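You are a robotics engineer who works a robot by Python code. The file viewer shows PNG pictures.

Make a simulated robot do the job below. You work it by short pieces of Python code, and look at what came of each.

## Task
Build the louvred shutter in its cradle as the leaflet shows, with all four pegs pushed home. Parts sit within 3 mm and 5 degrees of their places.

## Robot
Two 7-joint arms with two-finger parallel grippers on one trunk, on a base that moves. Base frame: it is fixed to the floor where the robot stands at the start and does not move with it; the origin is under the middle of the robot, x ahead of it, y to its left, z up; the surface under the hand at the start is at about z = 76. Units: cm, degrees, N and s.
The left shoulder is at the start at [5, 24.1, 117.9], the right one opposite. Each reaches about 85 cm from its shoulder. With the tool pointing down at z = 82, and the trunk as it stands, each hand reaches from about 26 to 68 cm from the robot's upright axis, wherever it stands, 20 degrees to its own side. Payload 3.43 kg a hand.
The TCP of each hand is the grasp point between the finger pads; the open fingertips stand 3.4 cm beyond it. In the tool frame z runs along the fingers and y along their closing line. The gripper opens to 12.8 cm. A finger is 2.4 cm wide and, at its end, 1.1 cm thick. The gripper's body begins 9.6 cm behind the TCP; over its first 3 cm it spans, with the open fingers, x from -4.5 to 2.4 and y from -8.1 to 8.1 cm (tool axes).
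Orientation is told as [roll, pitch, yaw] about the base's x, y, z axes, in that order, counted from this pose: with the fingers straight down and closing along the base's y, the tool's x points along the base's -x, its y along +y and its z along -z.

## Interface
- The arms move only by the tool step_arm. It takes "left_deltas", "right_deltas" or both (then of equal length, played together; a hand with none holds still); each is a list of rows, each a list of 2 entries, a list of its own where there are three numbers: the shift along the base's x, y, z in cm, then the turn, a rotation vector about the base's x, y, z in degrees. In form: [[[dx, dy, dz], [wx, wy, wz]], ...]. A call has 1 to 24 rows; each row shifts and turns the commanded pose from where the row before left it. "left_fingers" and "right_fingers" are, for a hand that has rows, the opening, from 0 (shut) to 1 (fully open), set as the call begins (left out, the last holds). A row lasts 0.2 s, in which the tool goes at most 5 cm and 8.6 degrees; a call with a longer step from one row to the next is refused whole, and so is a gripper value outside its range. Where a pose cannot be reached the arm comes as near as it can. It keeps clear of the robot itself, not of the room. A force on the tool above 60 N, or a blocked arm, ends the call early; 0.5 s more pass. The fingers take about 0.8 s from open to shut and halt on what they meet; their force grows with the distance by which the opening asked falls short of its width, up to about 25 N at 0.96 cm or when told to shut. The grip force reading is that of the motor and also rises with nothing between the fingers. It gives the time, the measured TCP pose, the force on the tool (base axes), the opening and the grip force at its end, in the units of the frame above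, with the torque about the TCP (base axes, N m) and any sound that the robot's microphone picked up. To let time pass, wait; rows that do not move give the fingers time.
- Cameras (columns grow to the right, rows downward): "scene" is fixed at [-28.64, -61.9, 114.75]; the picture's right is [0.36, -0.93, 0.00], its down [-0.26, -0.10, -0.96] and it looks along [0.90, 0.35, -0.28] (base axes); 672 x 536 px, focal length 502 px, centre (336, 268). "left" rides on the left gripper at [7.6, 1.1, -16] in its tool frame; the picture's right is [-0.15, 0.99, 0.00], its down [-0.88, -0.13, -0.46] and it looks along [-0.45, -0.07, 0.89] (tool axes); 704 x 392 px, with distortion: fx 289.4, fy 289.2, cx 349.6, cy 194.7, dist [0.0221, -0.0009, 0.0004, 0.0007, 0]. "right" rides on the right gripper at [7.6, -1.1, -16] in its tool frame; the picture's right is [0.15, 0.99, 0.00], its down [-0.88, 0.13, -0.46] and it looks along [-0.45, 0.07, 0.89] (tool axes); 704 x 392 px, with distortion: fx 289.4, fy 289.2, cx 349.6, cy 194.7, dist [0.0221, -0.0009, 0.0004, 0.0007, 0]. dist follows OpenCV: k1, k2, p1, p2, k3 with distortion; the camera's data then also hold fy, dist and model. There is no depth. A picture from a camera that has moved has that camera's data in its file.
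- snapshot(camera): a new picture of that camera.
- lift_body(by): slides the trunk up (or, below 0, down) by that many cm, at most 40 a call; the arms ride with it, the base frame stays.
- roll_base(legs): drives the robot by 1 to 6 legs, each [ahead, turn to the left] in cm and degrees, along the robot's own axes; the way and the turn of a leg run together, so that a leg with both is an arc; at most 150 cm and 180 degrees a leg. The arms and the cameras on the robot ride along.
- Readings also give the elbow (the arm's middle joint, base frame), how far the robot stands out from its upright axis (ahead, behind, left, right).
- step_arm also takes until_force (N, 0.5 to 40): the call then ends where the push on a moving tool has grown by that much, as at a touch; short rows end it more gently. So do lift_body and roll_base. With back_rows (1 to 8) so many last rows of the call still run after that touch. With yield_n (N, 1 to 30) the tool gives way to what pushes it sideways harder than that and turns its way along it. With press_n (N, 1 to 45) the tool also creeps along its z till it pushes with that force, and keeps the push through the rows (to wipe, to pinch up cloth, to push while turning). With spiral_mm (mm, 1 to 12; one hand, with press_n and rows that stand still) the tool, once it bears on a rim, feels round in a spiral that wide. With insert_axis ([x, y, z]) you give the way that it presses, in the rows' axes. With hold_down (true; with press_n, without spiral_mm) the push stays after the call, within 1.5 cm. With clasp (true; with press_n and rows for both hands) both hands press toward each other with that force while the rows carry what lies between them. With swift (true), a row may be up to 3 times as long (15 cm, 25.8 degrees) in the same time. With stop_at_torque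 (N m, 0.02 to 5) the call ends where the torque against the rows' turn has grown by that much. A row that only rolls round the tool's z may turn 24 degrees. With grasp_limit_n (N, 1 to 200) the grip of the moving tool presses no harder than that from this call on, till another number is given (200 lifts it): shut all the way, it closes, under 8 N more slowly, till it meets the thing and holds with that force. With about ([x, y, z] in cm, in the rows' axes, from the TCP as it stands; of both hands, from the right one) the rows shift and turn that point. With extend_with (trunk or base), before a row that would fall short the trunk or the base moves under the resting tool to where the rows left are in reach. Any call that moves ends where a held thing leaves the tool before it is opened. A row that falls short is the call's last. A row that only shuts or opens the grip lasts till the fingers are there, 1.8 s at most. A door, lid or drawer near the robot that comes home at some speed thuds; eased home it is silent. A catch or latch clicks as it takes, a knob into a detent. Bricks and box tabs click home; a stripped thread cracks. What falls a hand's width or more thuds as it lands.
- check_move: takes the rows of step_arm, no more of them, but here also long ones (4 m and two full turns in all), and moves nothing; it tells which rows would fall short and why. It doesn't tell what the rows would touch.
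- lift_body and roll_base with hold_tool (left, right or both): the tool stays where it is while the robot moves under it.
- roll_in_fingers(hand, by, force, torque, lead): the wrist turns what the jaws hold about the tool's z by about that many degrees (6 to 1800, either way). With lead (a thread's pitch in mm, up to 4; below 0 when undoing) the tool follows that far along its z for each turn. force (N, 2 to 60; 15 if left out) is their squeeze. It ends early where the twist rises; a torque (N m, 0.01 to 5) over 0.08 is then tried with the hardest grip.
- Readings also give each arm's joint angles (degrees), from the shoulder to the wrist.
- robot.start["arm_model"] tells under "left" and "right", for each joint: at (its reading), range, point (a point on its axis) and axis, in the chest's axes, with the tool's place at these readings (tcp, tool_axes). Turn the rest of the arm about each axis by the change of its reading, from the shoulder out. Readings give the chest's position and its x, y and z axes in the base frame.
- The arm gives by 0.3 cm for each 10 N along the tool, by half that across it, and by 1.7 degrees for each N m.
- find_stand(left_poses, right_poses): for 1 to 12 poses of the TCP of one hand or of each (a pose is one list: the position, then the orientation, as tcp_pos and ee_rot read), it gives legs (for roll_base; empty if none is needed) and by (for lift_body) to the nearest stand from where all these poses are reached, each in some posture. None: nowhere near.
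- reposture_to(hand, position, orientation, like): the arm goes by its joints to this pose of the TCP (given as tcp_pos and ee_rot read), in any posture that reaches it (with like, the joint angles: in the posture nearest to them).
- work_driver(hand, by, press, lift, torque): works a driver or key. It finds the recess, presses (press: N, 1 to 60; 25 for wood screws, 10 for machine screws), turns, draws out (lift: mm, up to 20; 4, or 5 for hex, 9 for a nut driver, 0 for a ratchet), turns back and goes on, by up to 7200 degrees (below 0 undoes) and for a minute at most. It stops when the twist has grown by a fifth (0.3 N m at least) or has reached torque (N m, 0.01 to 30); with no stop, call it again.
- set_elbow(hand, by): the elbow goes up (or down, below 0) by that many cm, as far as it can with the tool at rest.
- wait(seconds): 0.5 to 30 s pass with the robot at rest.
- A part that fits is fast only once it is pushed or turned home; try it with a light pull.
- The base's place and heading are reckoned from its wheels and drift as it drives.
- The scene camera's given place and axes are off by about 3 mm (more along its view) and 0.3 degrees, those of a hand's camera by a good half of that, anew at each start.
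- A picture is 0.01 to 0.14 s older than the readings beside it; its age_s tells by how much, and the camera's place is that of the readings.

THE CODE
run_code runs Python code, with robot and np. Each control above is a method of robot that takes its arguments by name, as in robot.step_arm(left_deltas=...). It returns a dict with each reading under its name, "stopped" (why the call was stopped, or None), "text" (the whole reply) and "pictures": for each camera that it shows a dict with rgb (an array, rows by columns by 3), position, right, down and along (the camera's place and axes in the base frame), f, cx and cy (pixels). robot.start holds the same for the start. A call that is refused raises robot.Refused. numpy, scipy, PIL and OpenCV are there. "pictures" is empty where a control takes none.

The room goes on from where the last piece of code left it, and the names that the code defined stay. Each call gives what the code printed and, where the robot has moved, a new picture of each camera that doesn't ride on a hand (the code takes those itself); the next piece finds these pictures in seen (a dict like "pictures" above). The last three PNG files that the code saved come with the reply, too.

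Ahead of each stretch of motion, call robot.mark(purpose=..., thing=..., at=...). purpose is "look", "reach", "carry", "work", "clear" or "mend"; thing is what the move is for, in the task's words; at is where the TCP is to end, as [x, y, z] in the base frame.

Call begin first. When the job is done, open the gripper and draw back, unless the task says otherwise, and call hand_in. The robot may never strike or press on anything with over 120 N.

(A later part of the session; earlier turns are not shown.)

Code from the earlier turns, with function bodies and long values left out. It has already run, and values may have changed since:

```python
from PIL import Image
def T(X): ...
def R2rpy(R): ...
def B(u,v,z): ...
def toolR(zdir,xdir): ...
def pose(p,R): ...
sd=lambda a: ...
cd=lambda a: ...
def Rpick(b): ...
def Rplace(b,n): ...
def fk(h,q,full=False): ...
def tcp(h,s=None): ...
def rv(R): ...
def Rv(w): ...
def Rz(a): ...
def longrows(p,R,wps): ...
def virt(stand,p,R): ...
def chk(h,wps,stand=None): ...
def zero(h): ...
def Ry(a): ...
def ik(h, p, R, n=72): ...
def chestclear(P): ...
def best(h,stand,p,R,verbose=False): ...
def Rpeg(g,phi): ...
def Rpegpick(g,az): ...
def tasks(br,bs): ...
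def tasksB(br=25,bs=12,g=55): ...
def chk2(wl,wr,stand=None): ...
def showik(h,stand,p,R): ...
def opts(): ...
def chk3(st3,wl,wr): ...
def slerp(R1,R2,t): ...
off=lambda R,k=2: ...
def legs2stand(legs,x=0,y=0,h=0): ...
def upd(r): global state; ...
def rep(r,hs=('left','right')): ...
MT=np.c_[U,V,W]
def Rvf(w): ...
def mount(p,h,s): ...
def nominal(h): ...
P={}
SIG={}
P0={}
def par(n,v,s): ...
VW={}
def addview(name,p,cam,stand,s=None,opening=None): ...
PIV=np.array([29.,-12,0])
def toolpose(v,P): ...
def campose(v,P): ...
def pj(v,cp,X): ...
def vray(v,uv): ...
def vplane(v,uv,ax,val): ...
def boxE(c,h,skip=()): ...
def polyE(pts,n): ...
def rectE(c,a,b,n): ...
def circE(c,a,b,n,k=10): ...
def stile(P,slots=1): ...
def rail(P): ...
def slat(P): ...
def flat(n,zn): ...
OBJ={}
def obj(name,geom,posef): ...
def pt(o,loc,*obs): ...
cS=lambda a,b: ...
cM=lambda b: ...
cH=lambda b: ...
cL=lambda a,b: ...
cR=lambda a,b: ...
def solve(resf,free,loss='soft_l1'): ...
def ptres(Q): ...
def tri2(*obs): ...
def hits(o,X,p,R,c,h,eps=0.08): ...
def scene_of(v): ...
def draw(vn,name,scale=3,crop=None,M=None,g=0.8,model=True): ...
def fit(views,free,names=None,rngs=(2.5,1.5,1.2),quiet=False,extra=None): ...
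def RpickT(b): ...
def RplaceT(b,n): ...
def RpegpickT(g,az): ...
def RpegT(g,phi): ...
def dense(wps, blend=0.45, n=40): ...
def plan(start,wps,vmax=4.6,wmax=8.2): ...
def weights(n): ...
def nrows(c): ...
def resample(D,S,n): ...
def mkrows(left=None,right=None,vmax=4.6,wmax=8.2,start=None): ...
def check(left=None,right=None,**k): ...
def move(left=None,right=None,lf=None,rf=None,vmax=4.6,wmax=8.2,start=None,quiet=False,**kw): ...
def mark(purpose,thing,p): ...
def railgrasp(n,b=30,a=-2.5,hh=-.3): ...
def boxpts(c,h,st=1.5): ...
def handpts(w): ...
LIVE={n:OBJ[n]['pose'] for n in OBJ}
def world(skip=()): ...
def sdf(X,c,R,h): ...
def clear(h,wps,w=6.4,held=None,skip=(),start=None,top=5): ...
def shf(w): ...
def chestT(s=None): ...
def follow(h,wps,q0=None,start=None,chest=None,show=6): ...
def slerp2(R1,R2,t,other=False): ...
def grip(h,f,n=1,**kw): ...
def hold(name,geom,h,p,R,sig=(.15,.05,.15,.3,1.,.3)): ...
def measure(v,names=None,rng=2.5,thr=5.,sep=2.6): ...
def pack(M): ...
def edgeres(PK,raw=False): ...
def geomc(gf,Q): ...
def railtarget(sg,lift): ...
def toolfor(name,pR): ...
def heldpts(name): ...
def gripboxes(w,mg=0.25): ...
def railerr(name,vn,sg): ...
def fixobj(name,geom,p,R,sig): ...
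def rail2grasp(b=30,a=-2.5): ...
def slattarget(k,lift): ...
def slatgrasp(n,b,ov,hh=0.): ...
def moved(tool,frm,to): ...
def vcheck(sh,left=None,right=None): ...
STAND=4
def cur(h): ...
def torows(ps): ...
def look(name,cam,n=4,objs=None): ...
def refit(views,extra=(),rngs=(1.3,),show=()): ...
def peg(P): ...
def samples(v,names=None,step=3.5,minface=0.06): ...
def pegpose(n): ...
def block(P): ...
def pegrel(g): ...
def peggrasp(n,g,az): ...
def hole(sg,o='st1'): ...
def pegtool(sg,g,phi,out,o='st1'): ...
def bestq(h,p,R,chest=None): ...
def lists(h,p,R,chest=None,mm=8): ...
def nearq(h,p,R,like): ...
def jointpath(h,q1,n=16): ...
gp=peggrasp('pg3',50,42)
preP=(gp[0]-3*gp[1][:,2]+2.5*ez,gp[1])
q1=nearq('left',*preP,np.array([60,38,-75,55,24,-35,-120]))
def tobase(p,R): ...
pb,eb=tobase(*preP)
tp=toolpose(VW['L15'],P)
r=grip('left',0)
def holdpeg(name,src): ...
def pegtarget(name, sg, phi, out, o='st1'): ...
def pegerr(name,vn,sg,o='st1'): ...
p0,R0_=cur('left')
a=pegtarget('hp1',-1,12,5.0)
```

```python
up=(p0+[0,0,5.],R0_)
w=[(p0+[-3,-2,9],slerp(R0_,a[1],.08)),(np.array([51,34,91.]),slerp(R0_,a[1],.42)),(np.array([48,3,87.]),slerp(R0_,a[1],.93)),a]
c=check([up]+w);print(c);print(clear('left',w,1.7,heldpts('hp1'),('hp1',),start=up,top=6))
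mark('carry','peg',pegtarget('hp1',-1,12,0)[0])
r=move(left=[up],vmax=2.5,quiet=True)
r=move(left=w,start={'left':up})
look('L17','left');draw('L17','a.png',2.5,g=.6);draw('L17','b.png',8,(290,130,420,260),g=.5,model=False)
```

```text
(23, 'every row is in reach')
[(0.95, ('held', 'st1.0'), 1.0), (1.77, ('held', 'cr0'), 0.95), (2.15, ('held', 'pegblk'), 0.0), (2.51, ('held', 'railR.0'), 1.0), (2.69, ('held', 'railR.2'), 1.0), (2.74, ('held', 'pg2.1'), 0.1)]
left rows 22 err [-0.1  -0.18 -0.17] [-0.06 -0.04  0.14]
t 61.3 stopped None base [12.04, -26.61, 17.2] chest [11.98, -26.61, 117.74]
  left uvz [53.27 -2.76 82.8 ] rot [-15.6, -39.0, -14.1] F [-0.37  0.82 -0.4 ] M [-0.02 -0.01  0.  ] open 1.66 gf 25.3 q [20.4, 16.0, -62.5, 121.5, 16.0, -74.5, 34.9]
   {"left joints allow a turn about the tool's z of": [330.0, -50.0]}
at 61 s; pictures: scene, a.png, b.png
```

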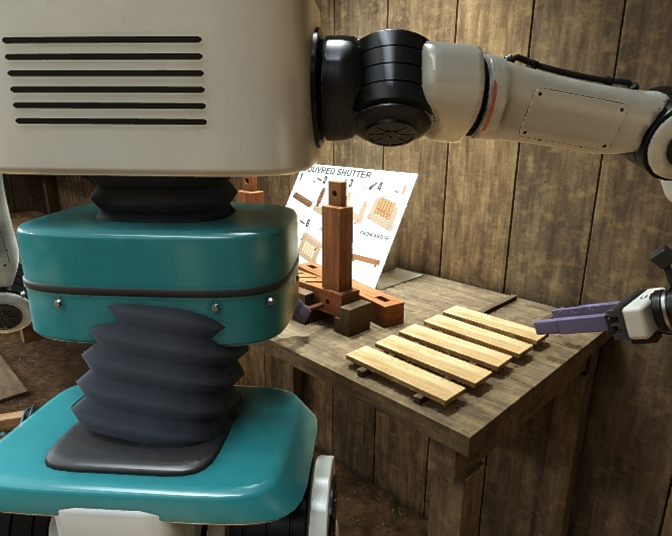

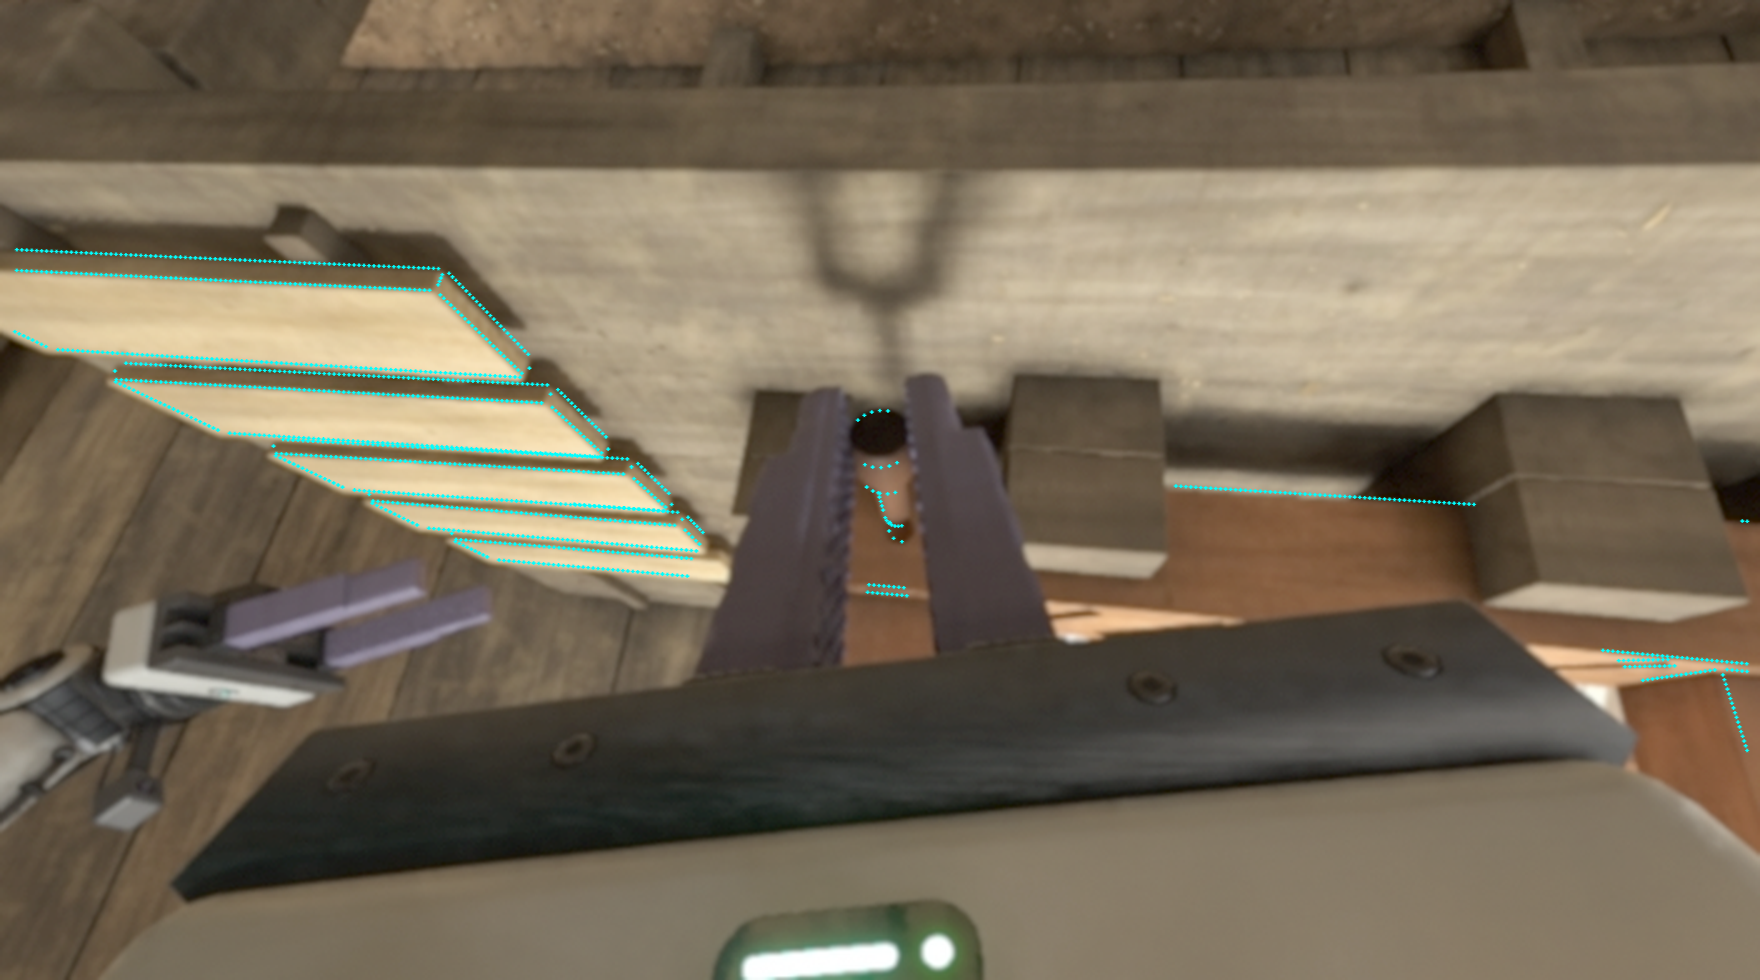

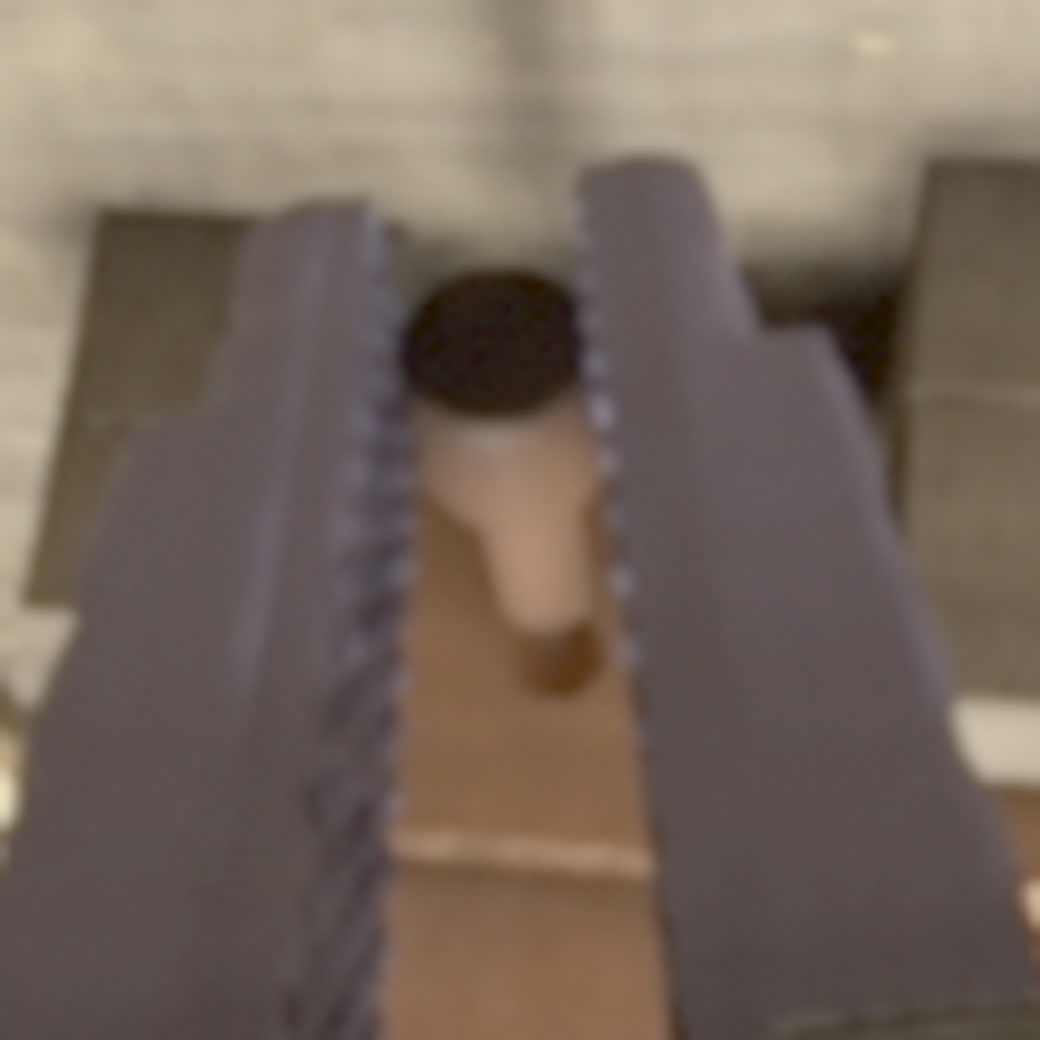

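```python
def gripboxes(w,mg=0.25):
    b=[(np.array([-1.05,0,-14.]),np.array([3.45+mg,6.5,4.4+mg])),(np.array([-.5,0,-10.5]),np.array([2.6,w/2+1.9,1.2]))]
    for s in(-1,1):
        b.append((np.array([0,s*(w/2+.62),-3.1]),np.array([1.2+mg/2,.68,6.5+mg])))
        b.append((np.array([0,s*(w/2+.95),-4.8]),np.array([1.3+mg/2,.98,4.9+mg])))
    return b
def scenelook(name,mate):
    v=look(name,'scene',6);v['mate']=mate;w=VW[mate]
    v['occ']=[(np.array([21.9,-19.3,100]),Rvf([0,0,41.7]),np.zeros(3),np.array([11,15,40]))]+[(*toolpose(w,P),c,h) for c,h in gripboxes(w['open'])];return v
look('L17','left',10);scenelook('S17','L17')
SIG['pg_dim']=np.array([.03,.08,.04,.15]);P0['pg_dim']=np.array([.86,1.95,.46,4.05]);P['pg_dim']=P0['pg_dim'].copy()
M=fit(['L17'],['n_L17'],names=[o for o in LIVE if o!='hp1'],rngs=(2.5,1.5))
print(P['n_L17'])
M=fit(['L17','S17'],['n_L17','h_hp1','pg_dim'],rngs=(3,2,1.5))
print(pegerr('hp1','L17',-1))
draw('L17','a.png',12,(320,150,400,245),M,g=.5);draw('S17','b.png',16,(285,275,365,335),M,g=.6);draw('S17','c.png',16,(285,275,365,335),g=.6,model=False)
```

```text
{'L17': (603, 0.16)}
[-0.02  0.11 -0.07  0.08  0.03  0.11]
{'L17': (644, 0.17), 'S17': (581, 0.09)}
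  h_hp1 [0.031, -0.022, 0.07, 0.413, -0.267, 0.485] +- [0.04 0.01 0.06 0.39 0.49 0.34]
  pg_dim [0.833, 2.122, 0.458, 3.726] +- [0.01 0.06 0.01 0.07]
('tip', array([-1.4 , -0.08, -0.25]), 'head', array([-5.13, -0.07, -0.28]), 'tilt', array([ 0.  , -0.43, -0.36]))
at 61 s; pictures: a.png, b.png, c.png
```

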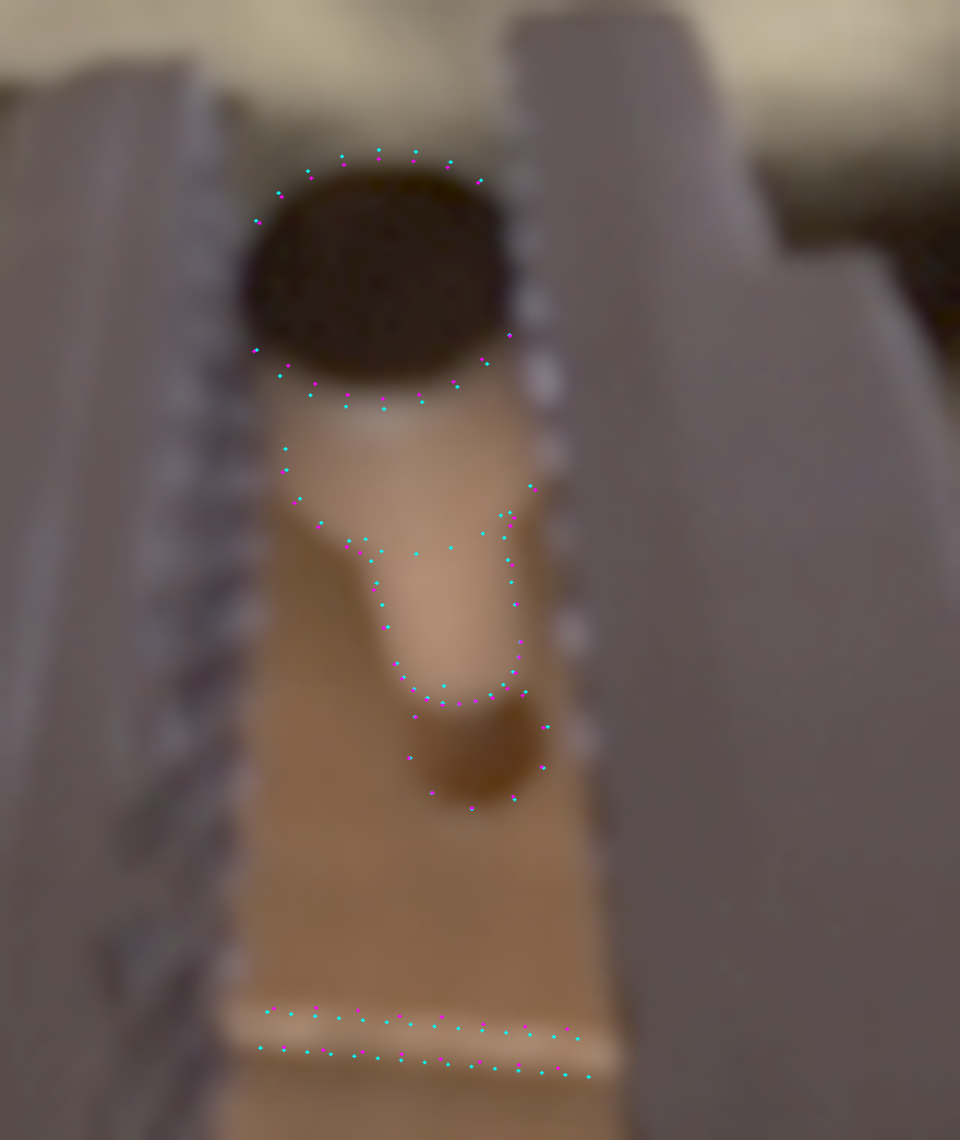

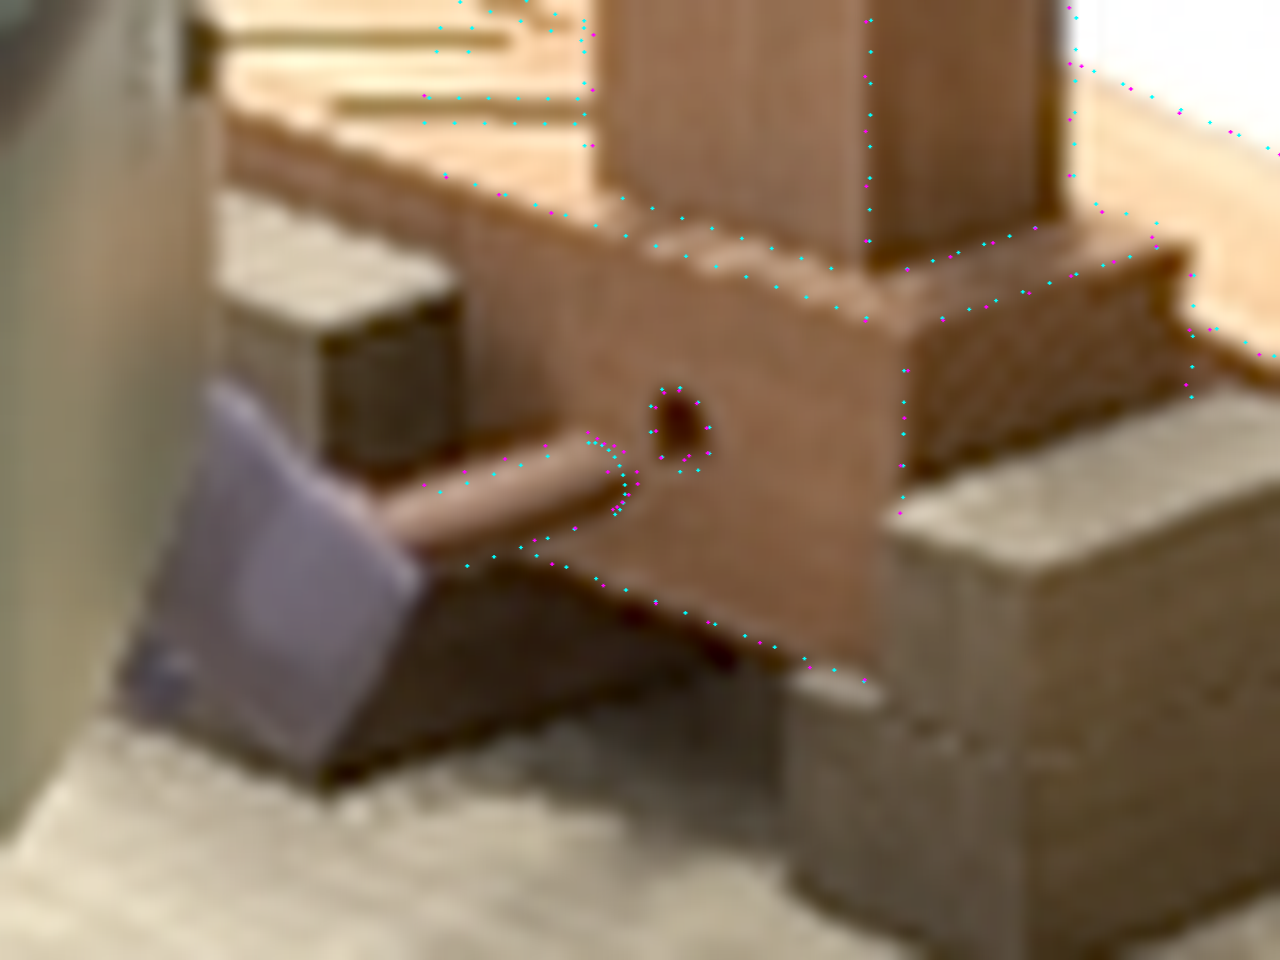

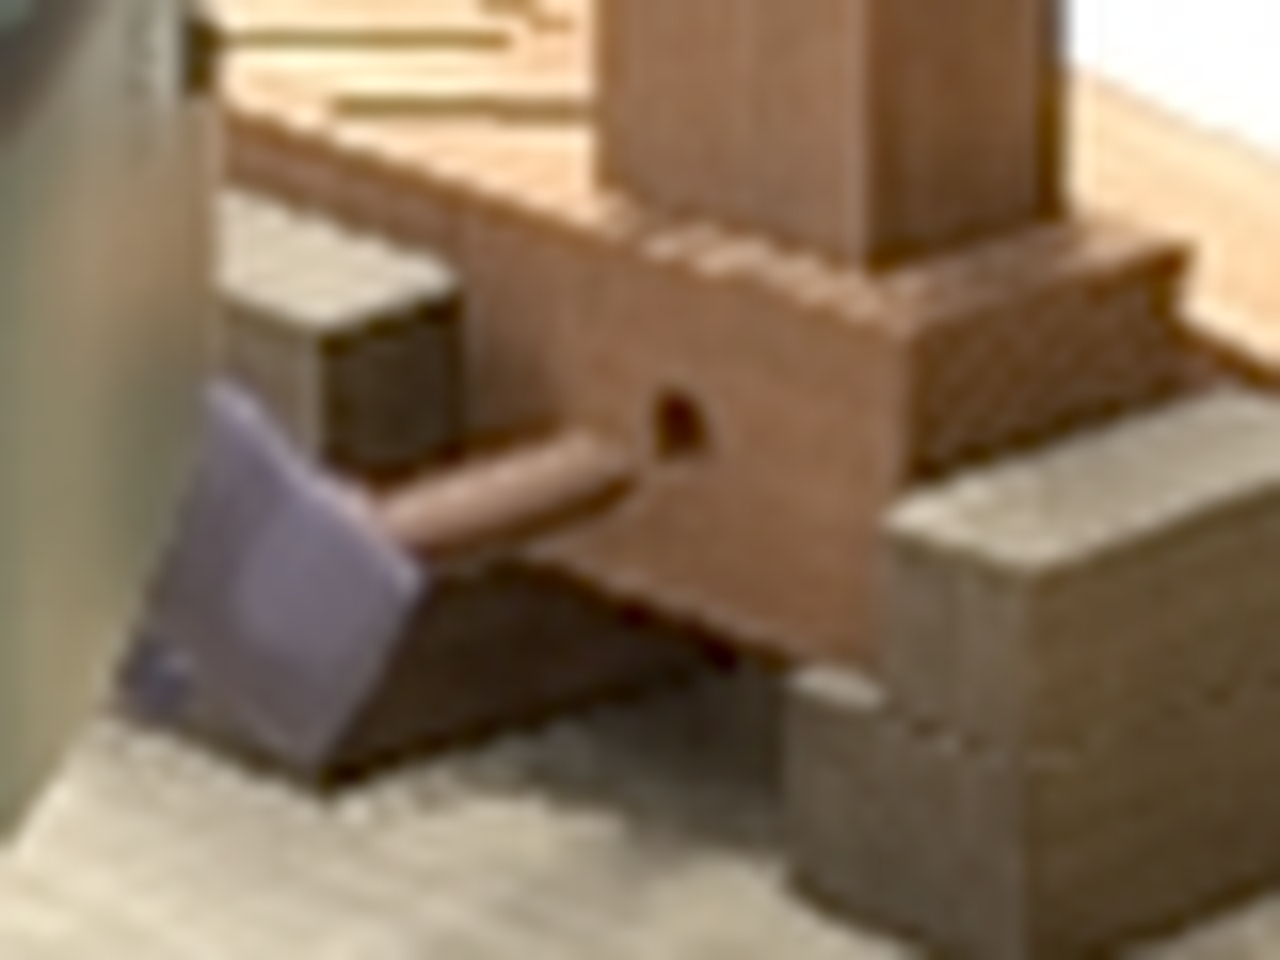

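```python
a=pegtarget('hp1',-1,12,4.35)
r=move(left=[a],vmax=.6,wmax=.5,start={'left':toolpose(VW['L17'],P)})
look('L18','left',10);scenelook('S18','L18')
M=fit(['L18'],['n_L18'],names=[o for o in LIVE if o!='hp1'],rngs=(2.5,1.5));print(P['n_L18'])
M=fit(['L17','S17','L18','S18'],['n_L17','n_L18','h_hp1','pg_dim'],rngs=(1.5,))
print(pegerr('hp1','L18',-1))
draw('L18','a.png',12,(320,150,400,245),M,g=.5);draw('S18','b.png',20,(300,285,350,320),g=.6)
```

```text
left rows 2 err [-0.07 -0.07  0.01] [-0.38  0.01 -0.01]
t 62.0 stopped None base [12.05, -26.62, 17.2] chest [11.99, -26.62, 117.74]
  left uvz [53.93 -2.65 83.07] rot [-15.9, -38.5, -13.5] F [ 0.42  0.52 -0.1 ] M [ 0.02  0.01 -0.01] open 1.64 gf 25.3 q [21.3, 14.7, -62.0, 120.3, 16.9, -75.3, 35.0]
   {"left joints allow a turn about the tool's z of": [330.0, -50.0]}
{'L18': (645, 0.17)}
[-0.01  0.1  -0.06  0.03 -0.03  0.06]
{'L17': (645, 0.16), 'S17': (581, 0.09), 'L18': (684, 0.17), 'S18': (580, 0.09)}
  h_hp1 [-0.011, -0.023, 0.112, 0.433, -0.208, 0.506] +- [0.03 0.01 0.06 0.39 0.46 0.33]
  pg_dim [0.831, 2.191, 0.46, 3.666] +- [0.01 0.05 0.01 0.06]
('tip', array([-0.67,  0.05, -0.1 ]), 'head', array([-4.34,  0.03, -0.1 ]), 'tilt', array([-0.  ,  0.05,  0.02]))
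at 62 s; pictures: scene, a.png, b.png
```

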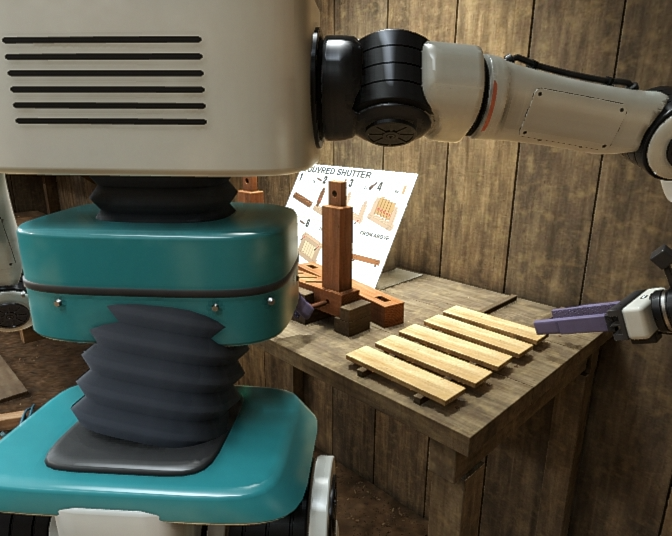

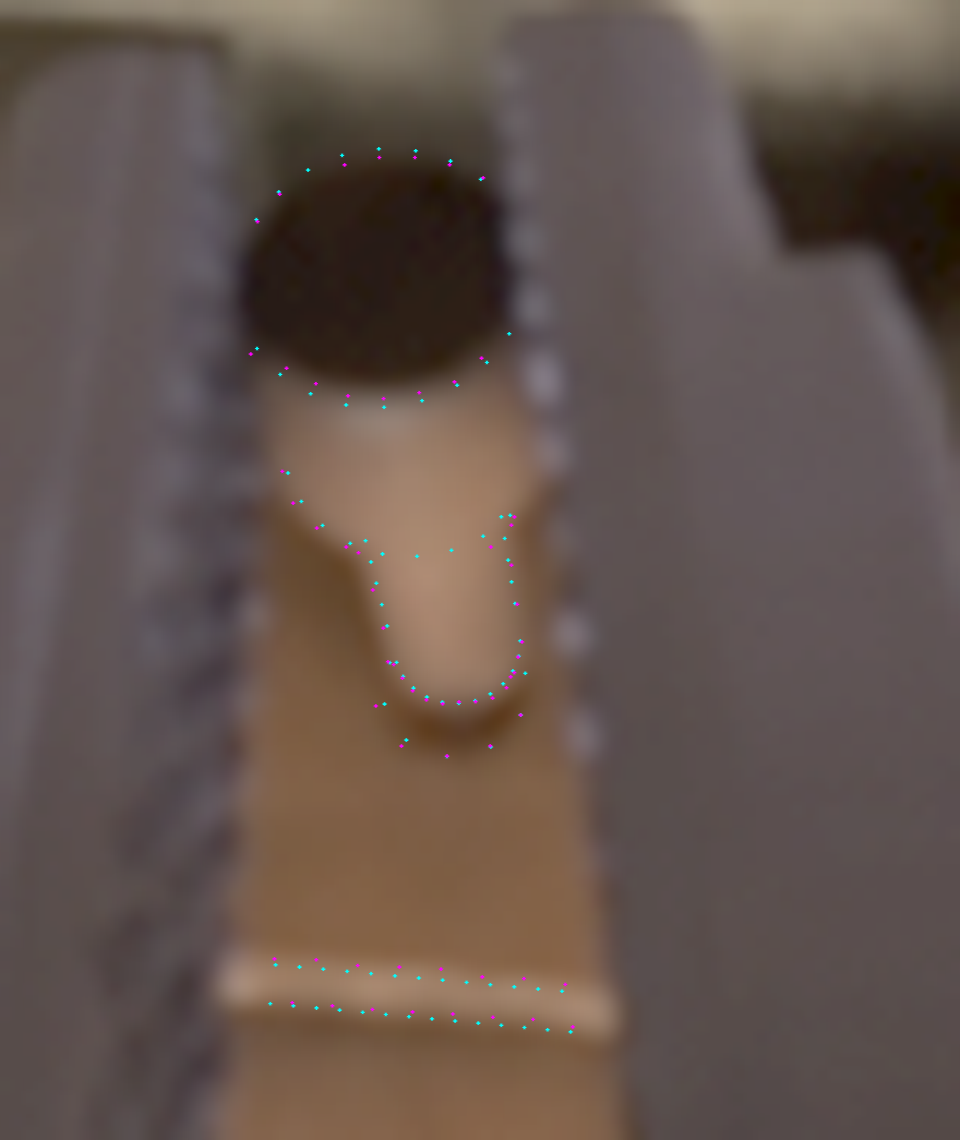

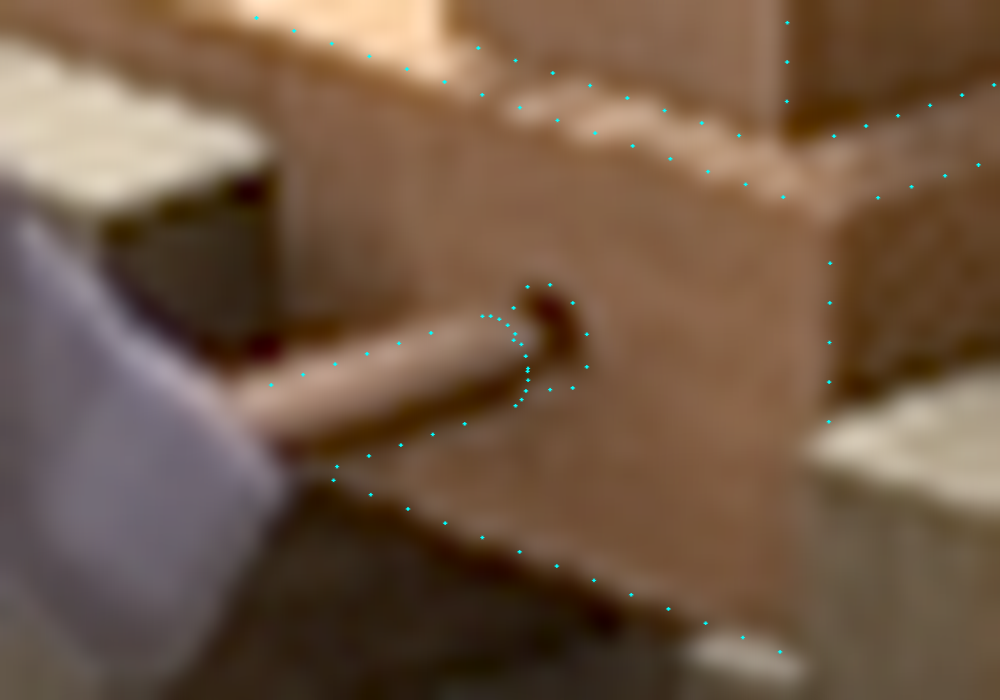

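```python
tp=toolpose(VW['L18'],P);d=hole(-1)[1]
mark('work','peg',tp[0]+4.4*d)
r=move(left=[(tp[0]+.3*d+[0,-.04,.05],tp[1],.2),(tp[0]+4.4*d+[0,-.04,.05],tp[1])],vmax=.4,start={'left':tp},until_force=10)
print(r['text'].split('\n')[0:3],[l for l in r['text'].split('\n') if 'sound' in l or 'hear' in l])
look('L19','left',8);scenelook('S19','L19')
M=fit(['L19'],['n_L19'],names=[o for o in LIVE if o!='hp1'],rngs=(2.5,1.5));print(P['n_L19'])
print(pegerr('hp1','L19',-1))
draw('L19','a.png',9,(300,130,420,250),g=.5);draw('S19','b.png',16,(290,270,360,325),g=.6)
```

```text
left rows 13 err [ 0.14 -0.1   0.13] [-0.11 -0.1  -0.24]
t 64.9 stopped None base [12.05, -26.62, 17.2] chest [11.99, -26.62, 117.74]
  left uvz [58.5  -2.64 83.14] rot [-16.0, -38.6, -13.6] F [ 0.14 -1.03 -0.6 ] M [ 0.    0.02 -0.02] open 1.64 gf 25.0 q [25.6, 8.7, -61.1, 111.2, 18.8, -73.8, 33.2]
   {"left joints allow a turn about the tool's z of": [290.0, -40.0]}
['t: 64.9', 'left_tcp_pos: [52.18, -26.57, 83.14]', 'left_ee_rot: [-16.0, -38.6, -13.6]'] []
{'L19': (820, 0.16)}
[-0.04  0.04 -0.09  0.02 -0.02  0.1 ]
('tip', array([ 3.81,  0.04, -0.07]), 'head', array([ 0.14,  0.02, -0.07]), 'tilt', array([-0.  ,  0.04, -0.02]))
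at 65 s; pictures: scene, a.png, b.png
```

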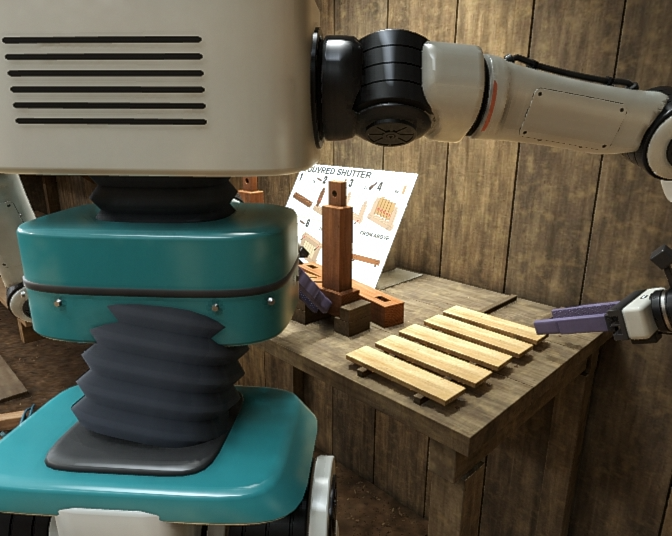

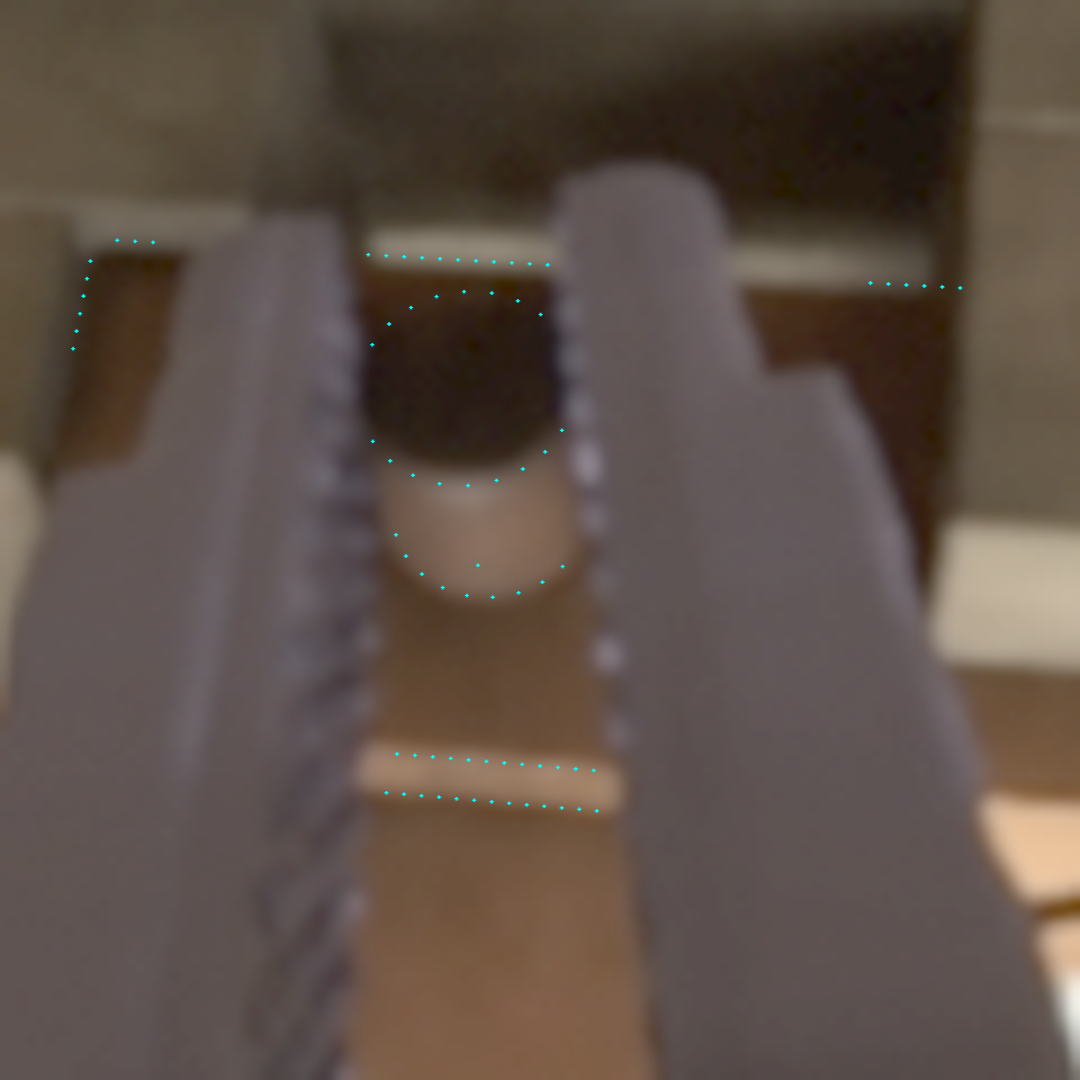

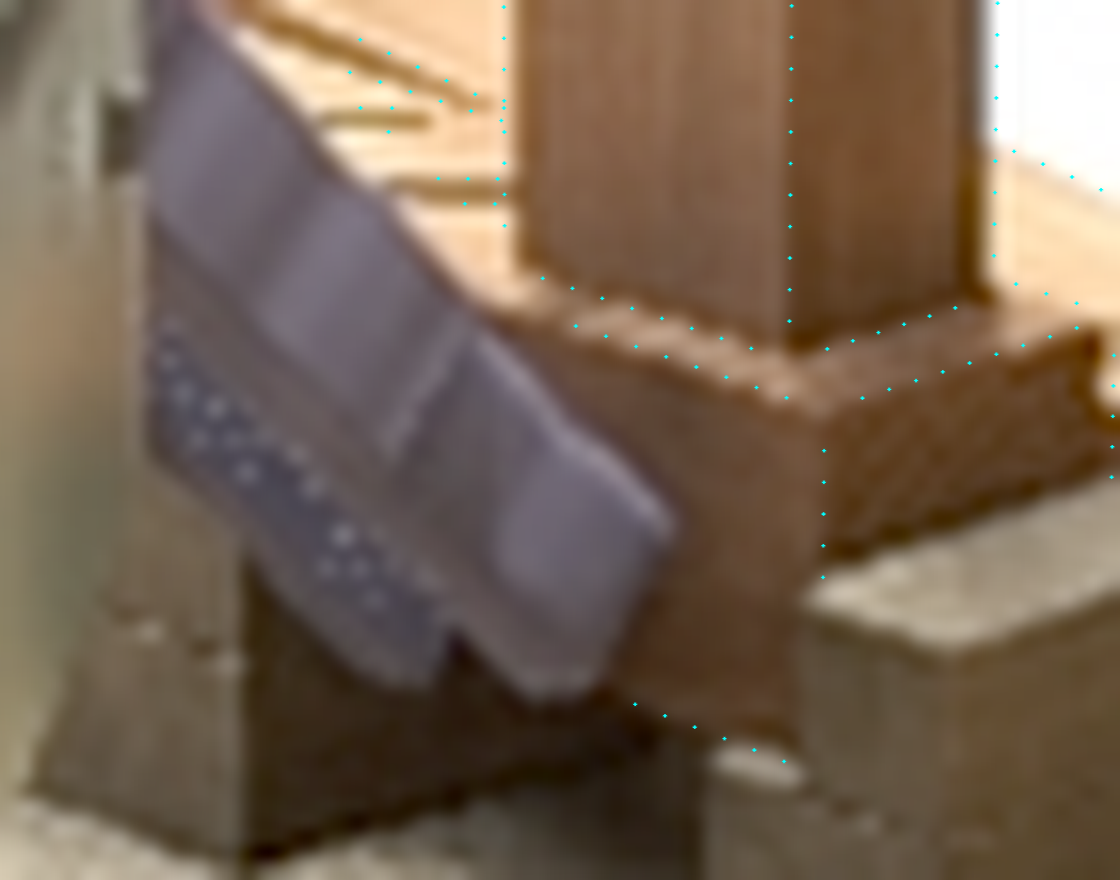

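```python
def short(r):
    keep=[l for l in r['text'].split('\n') if not l.startswith(('left_','right_','trunk','robot x','stands','chest','t:','left joints','right joints'))]
    if keep: print(keep)
def push(h,vec,n,**kw):
    rows=torows([(np.zeros(3),np.eye(3)),(np.array(vec,float)/n,np.eye(3))])*n
    p=cur(h)[0];r=upd(robot.step_arm(**{h+'_deltas':rows},**kw));print('moved',cur(h)[0]-p);rep(r,[h]);short(r);return r
r=push('left',1.0*d,8,until_force=15)
look('L20','left',8);scenelook('S20','L20')
M=fit(['L20'],['n_L20'],names=[o for o in LIVE if o!='hp1'],rngs=(2.5,1.5));print(P['n_L20'])
print(pegerr('hp1','L20',-1))
draw('L20','a.png',9,(300,130,420,250),g=.5)
```

```text
moved [-0.03  0.05  0.13]
t 67.0 stopped stopped in row 8 (left hand): the force on the tool changed by as much as was asked; the commanded pose now lies on the row's line, as far along as the tool got base [12.06, -26.62, 17.2] chest [11.96, -26.61, 117.74]
  left uvz [58.46 -2.59 83.27] rot [-15.4, -38.2, -14.2] F [-3.   -0.15  1.2 ] M [ 0.01  0.02 -0.05] open 1.64 gf 25.1 q [26.0, 8.4, -61.1, 110.7, 19.3, -74.4, 32.9]
   {"left joints allow a turn about the tool's z of": [290.0, -40.0], 'stopped in row 8 (left hand)': "the force on the tool changed by as much as was asked; the commanded pose now lies on the row's line, as far along as the tool got"}
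["stopped in row 8 (left hand): the force on the tool changed by as much as was asked; the commanded pose now lies on the row's line, as far along as the tool got"]
{'L20': (767, 0.19)}
[-0.05  0.11 -0.12  0.09  0.02  0.15]
('tip', array([ 3.88,  0.02, -0.02]), 'head', array([0.21, 0.02, 0.  ]), 'tilt', array([-0.  ,  0.41, -0.25]))
at 67 s; pictures: scene, a.png
```

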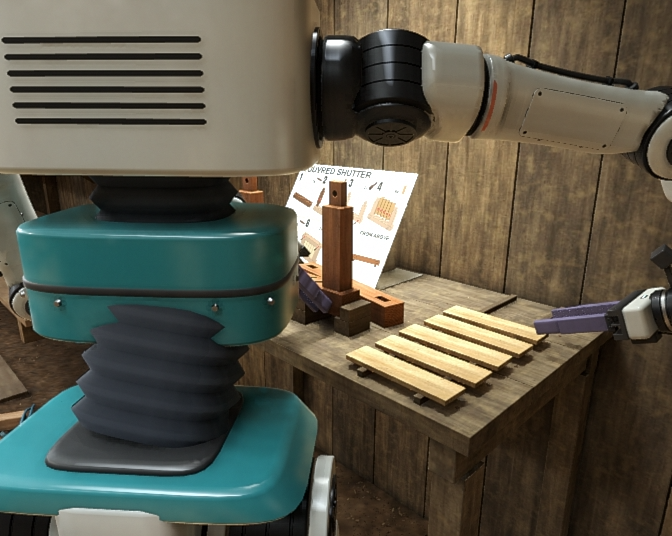

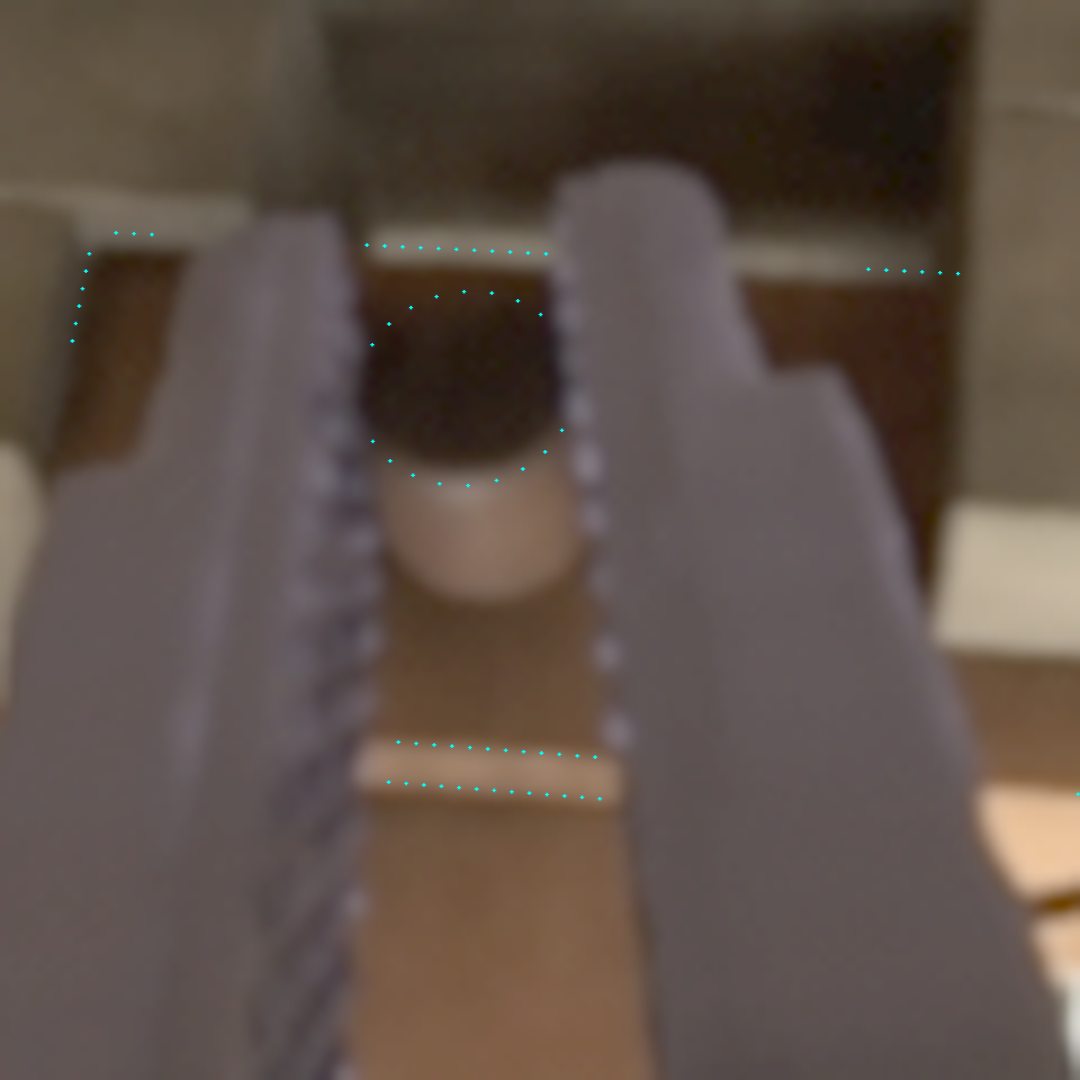

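```python
r=push('left',-0.6*d,6,until_force=6)
look('L21','left',8)
M=fit(['L21'],['n_L21'],names=[o for o in LIVE if o.startswith('sl')],rngs=(2.5,1.5));print(P['n_L21'])
print(pegerr('hp1','L21',-1))
draw('L21','a.png',9,(300,130,420,250),g=.5)
```

```text
moved [-0.44 -0.   -0.14]
t 68.6 stopped None base [12.04, -26.61, 17.2] chest [11.98, -26.62, 117.74]
  left uvz [58.02 -2.59 83.13] rot [-15.4, -38.3, -14.1] F [-0.29 -0.57 -0.8 ] M [-0.   -0.02 -0.02] open 1.64 gf 25.2 q [25.5, 9.0, -61.2, 111.9, 18.9, -74.6, 33.1]
   {"left joints allow a turn about the tool's z of": [300.0, -40.0]}
{'L21': (598, 0.17)}
[ 0.01  0.11 -0.05  0.06  0.02  0.1 ]
('tip', array([3.41, 0.02, 0.01]), 'head', array([-0.26,  0.02,  0.04]), 'tilt', array([-0.  ,  0.38, -0.27]))
at 69 s; pictures: scene, a.png
```

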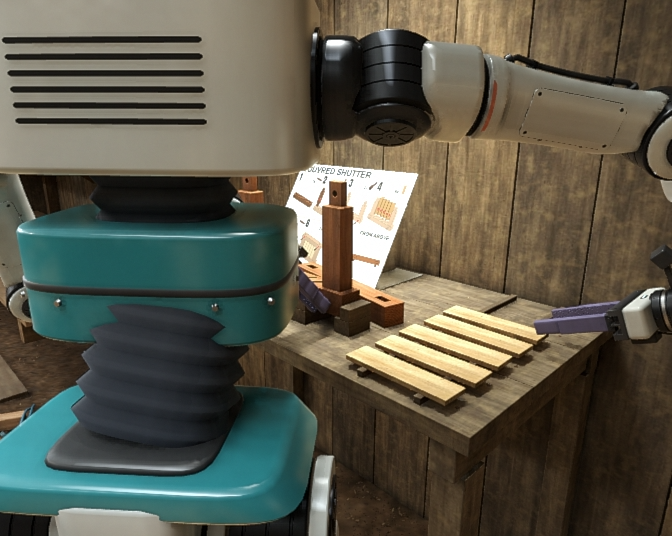

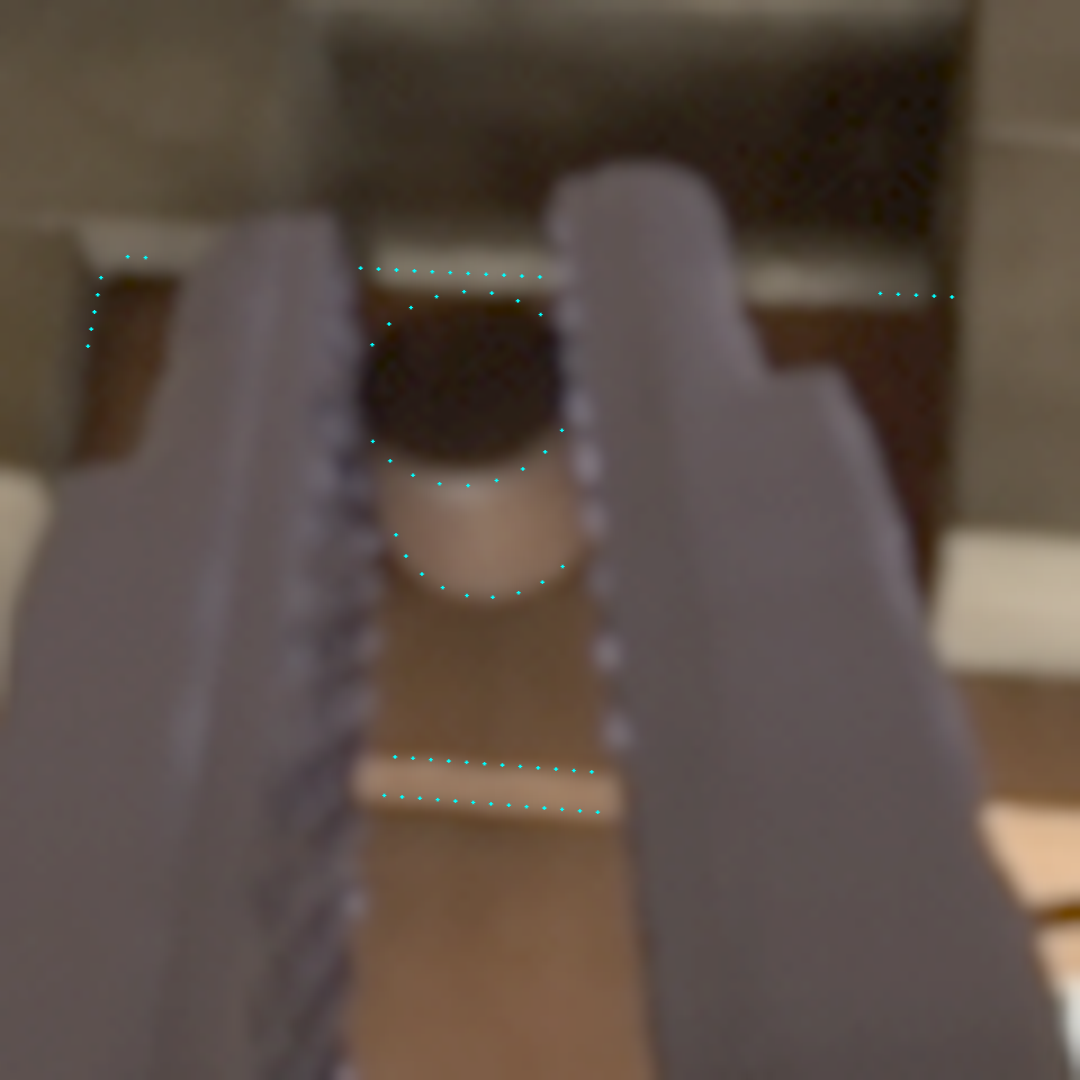

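```python
r=push('left',2.4*d,16,until_force=36)
look('L22','left',8);scenelook('S22','L22')
M=fit(['L22'],['n_L22'],names=[o for o in LIVE if o.startswith('sl')],rngs=(2.5,1.5));print(P['n_L22'])
print(pegerr('hp1','L22',-1))
draw('L22','a.png',9,(300,130,420,250),g=.5)
a_=VW['L20']['rgb'][150:230,330:380];b_=VW['L22']['rgb'][150:230,330:380];c_=VW['L21']['rgb'][150:230,330:380]
Image.fromarray((255*(np.hstack([a_,c_,b_])/255.)**.5).astype(np.uint8)).resize((1500,800),Image.LANCZOS).save('b.png')
```

```text
moved [ 0.96  0.04 -0.01]
t 71.9 stopped None base [11.98, -26.46, 17.3] chest [11.8, -26.48, 117.74]
  left uvz [58.98 -2.55 83.12] rot [-15.3, -37.2, -14.4] F [-32.33   0.82   5.7 ] M [-0.02  0.35 -0.13] open 1.67 gf 24.9 q [27.1, 7.0, -60.8, 108.7, 20.5, -75.2, 32.3]
   {"left joints allow a turn about the tool's z of": [290.0, -40.0]}
{'L22': (618, 0.17)}
[-0.02  0.09 -0.08  0.15  0.03  0.02]
('tip', array([ 4.31, -0.04, -0.2 ]), 'head', array([ 0.65, -0.02, -0.11]), 'tilt', array([-0.01,  1.47, -0.53]))
at 72 s; pictures: scene, a.png, b.png
```

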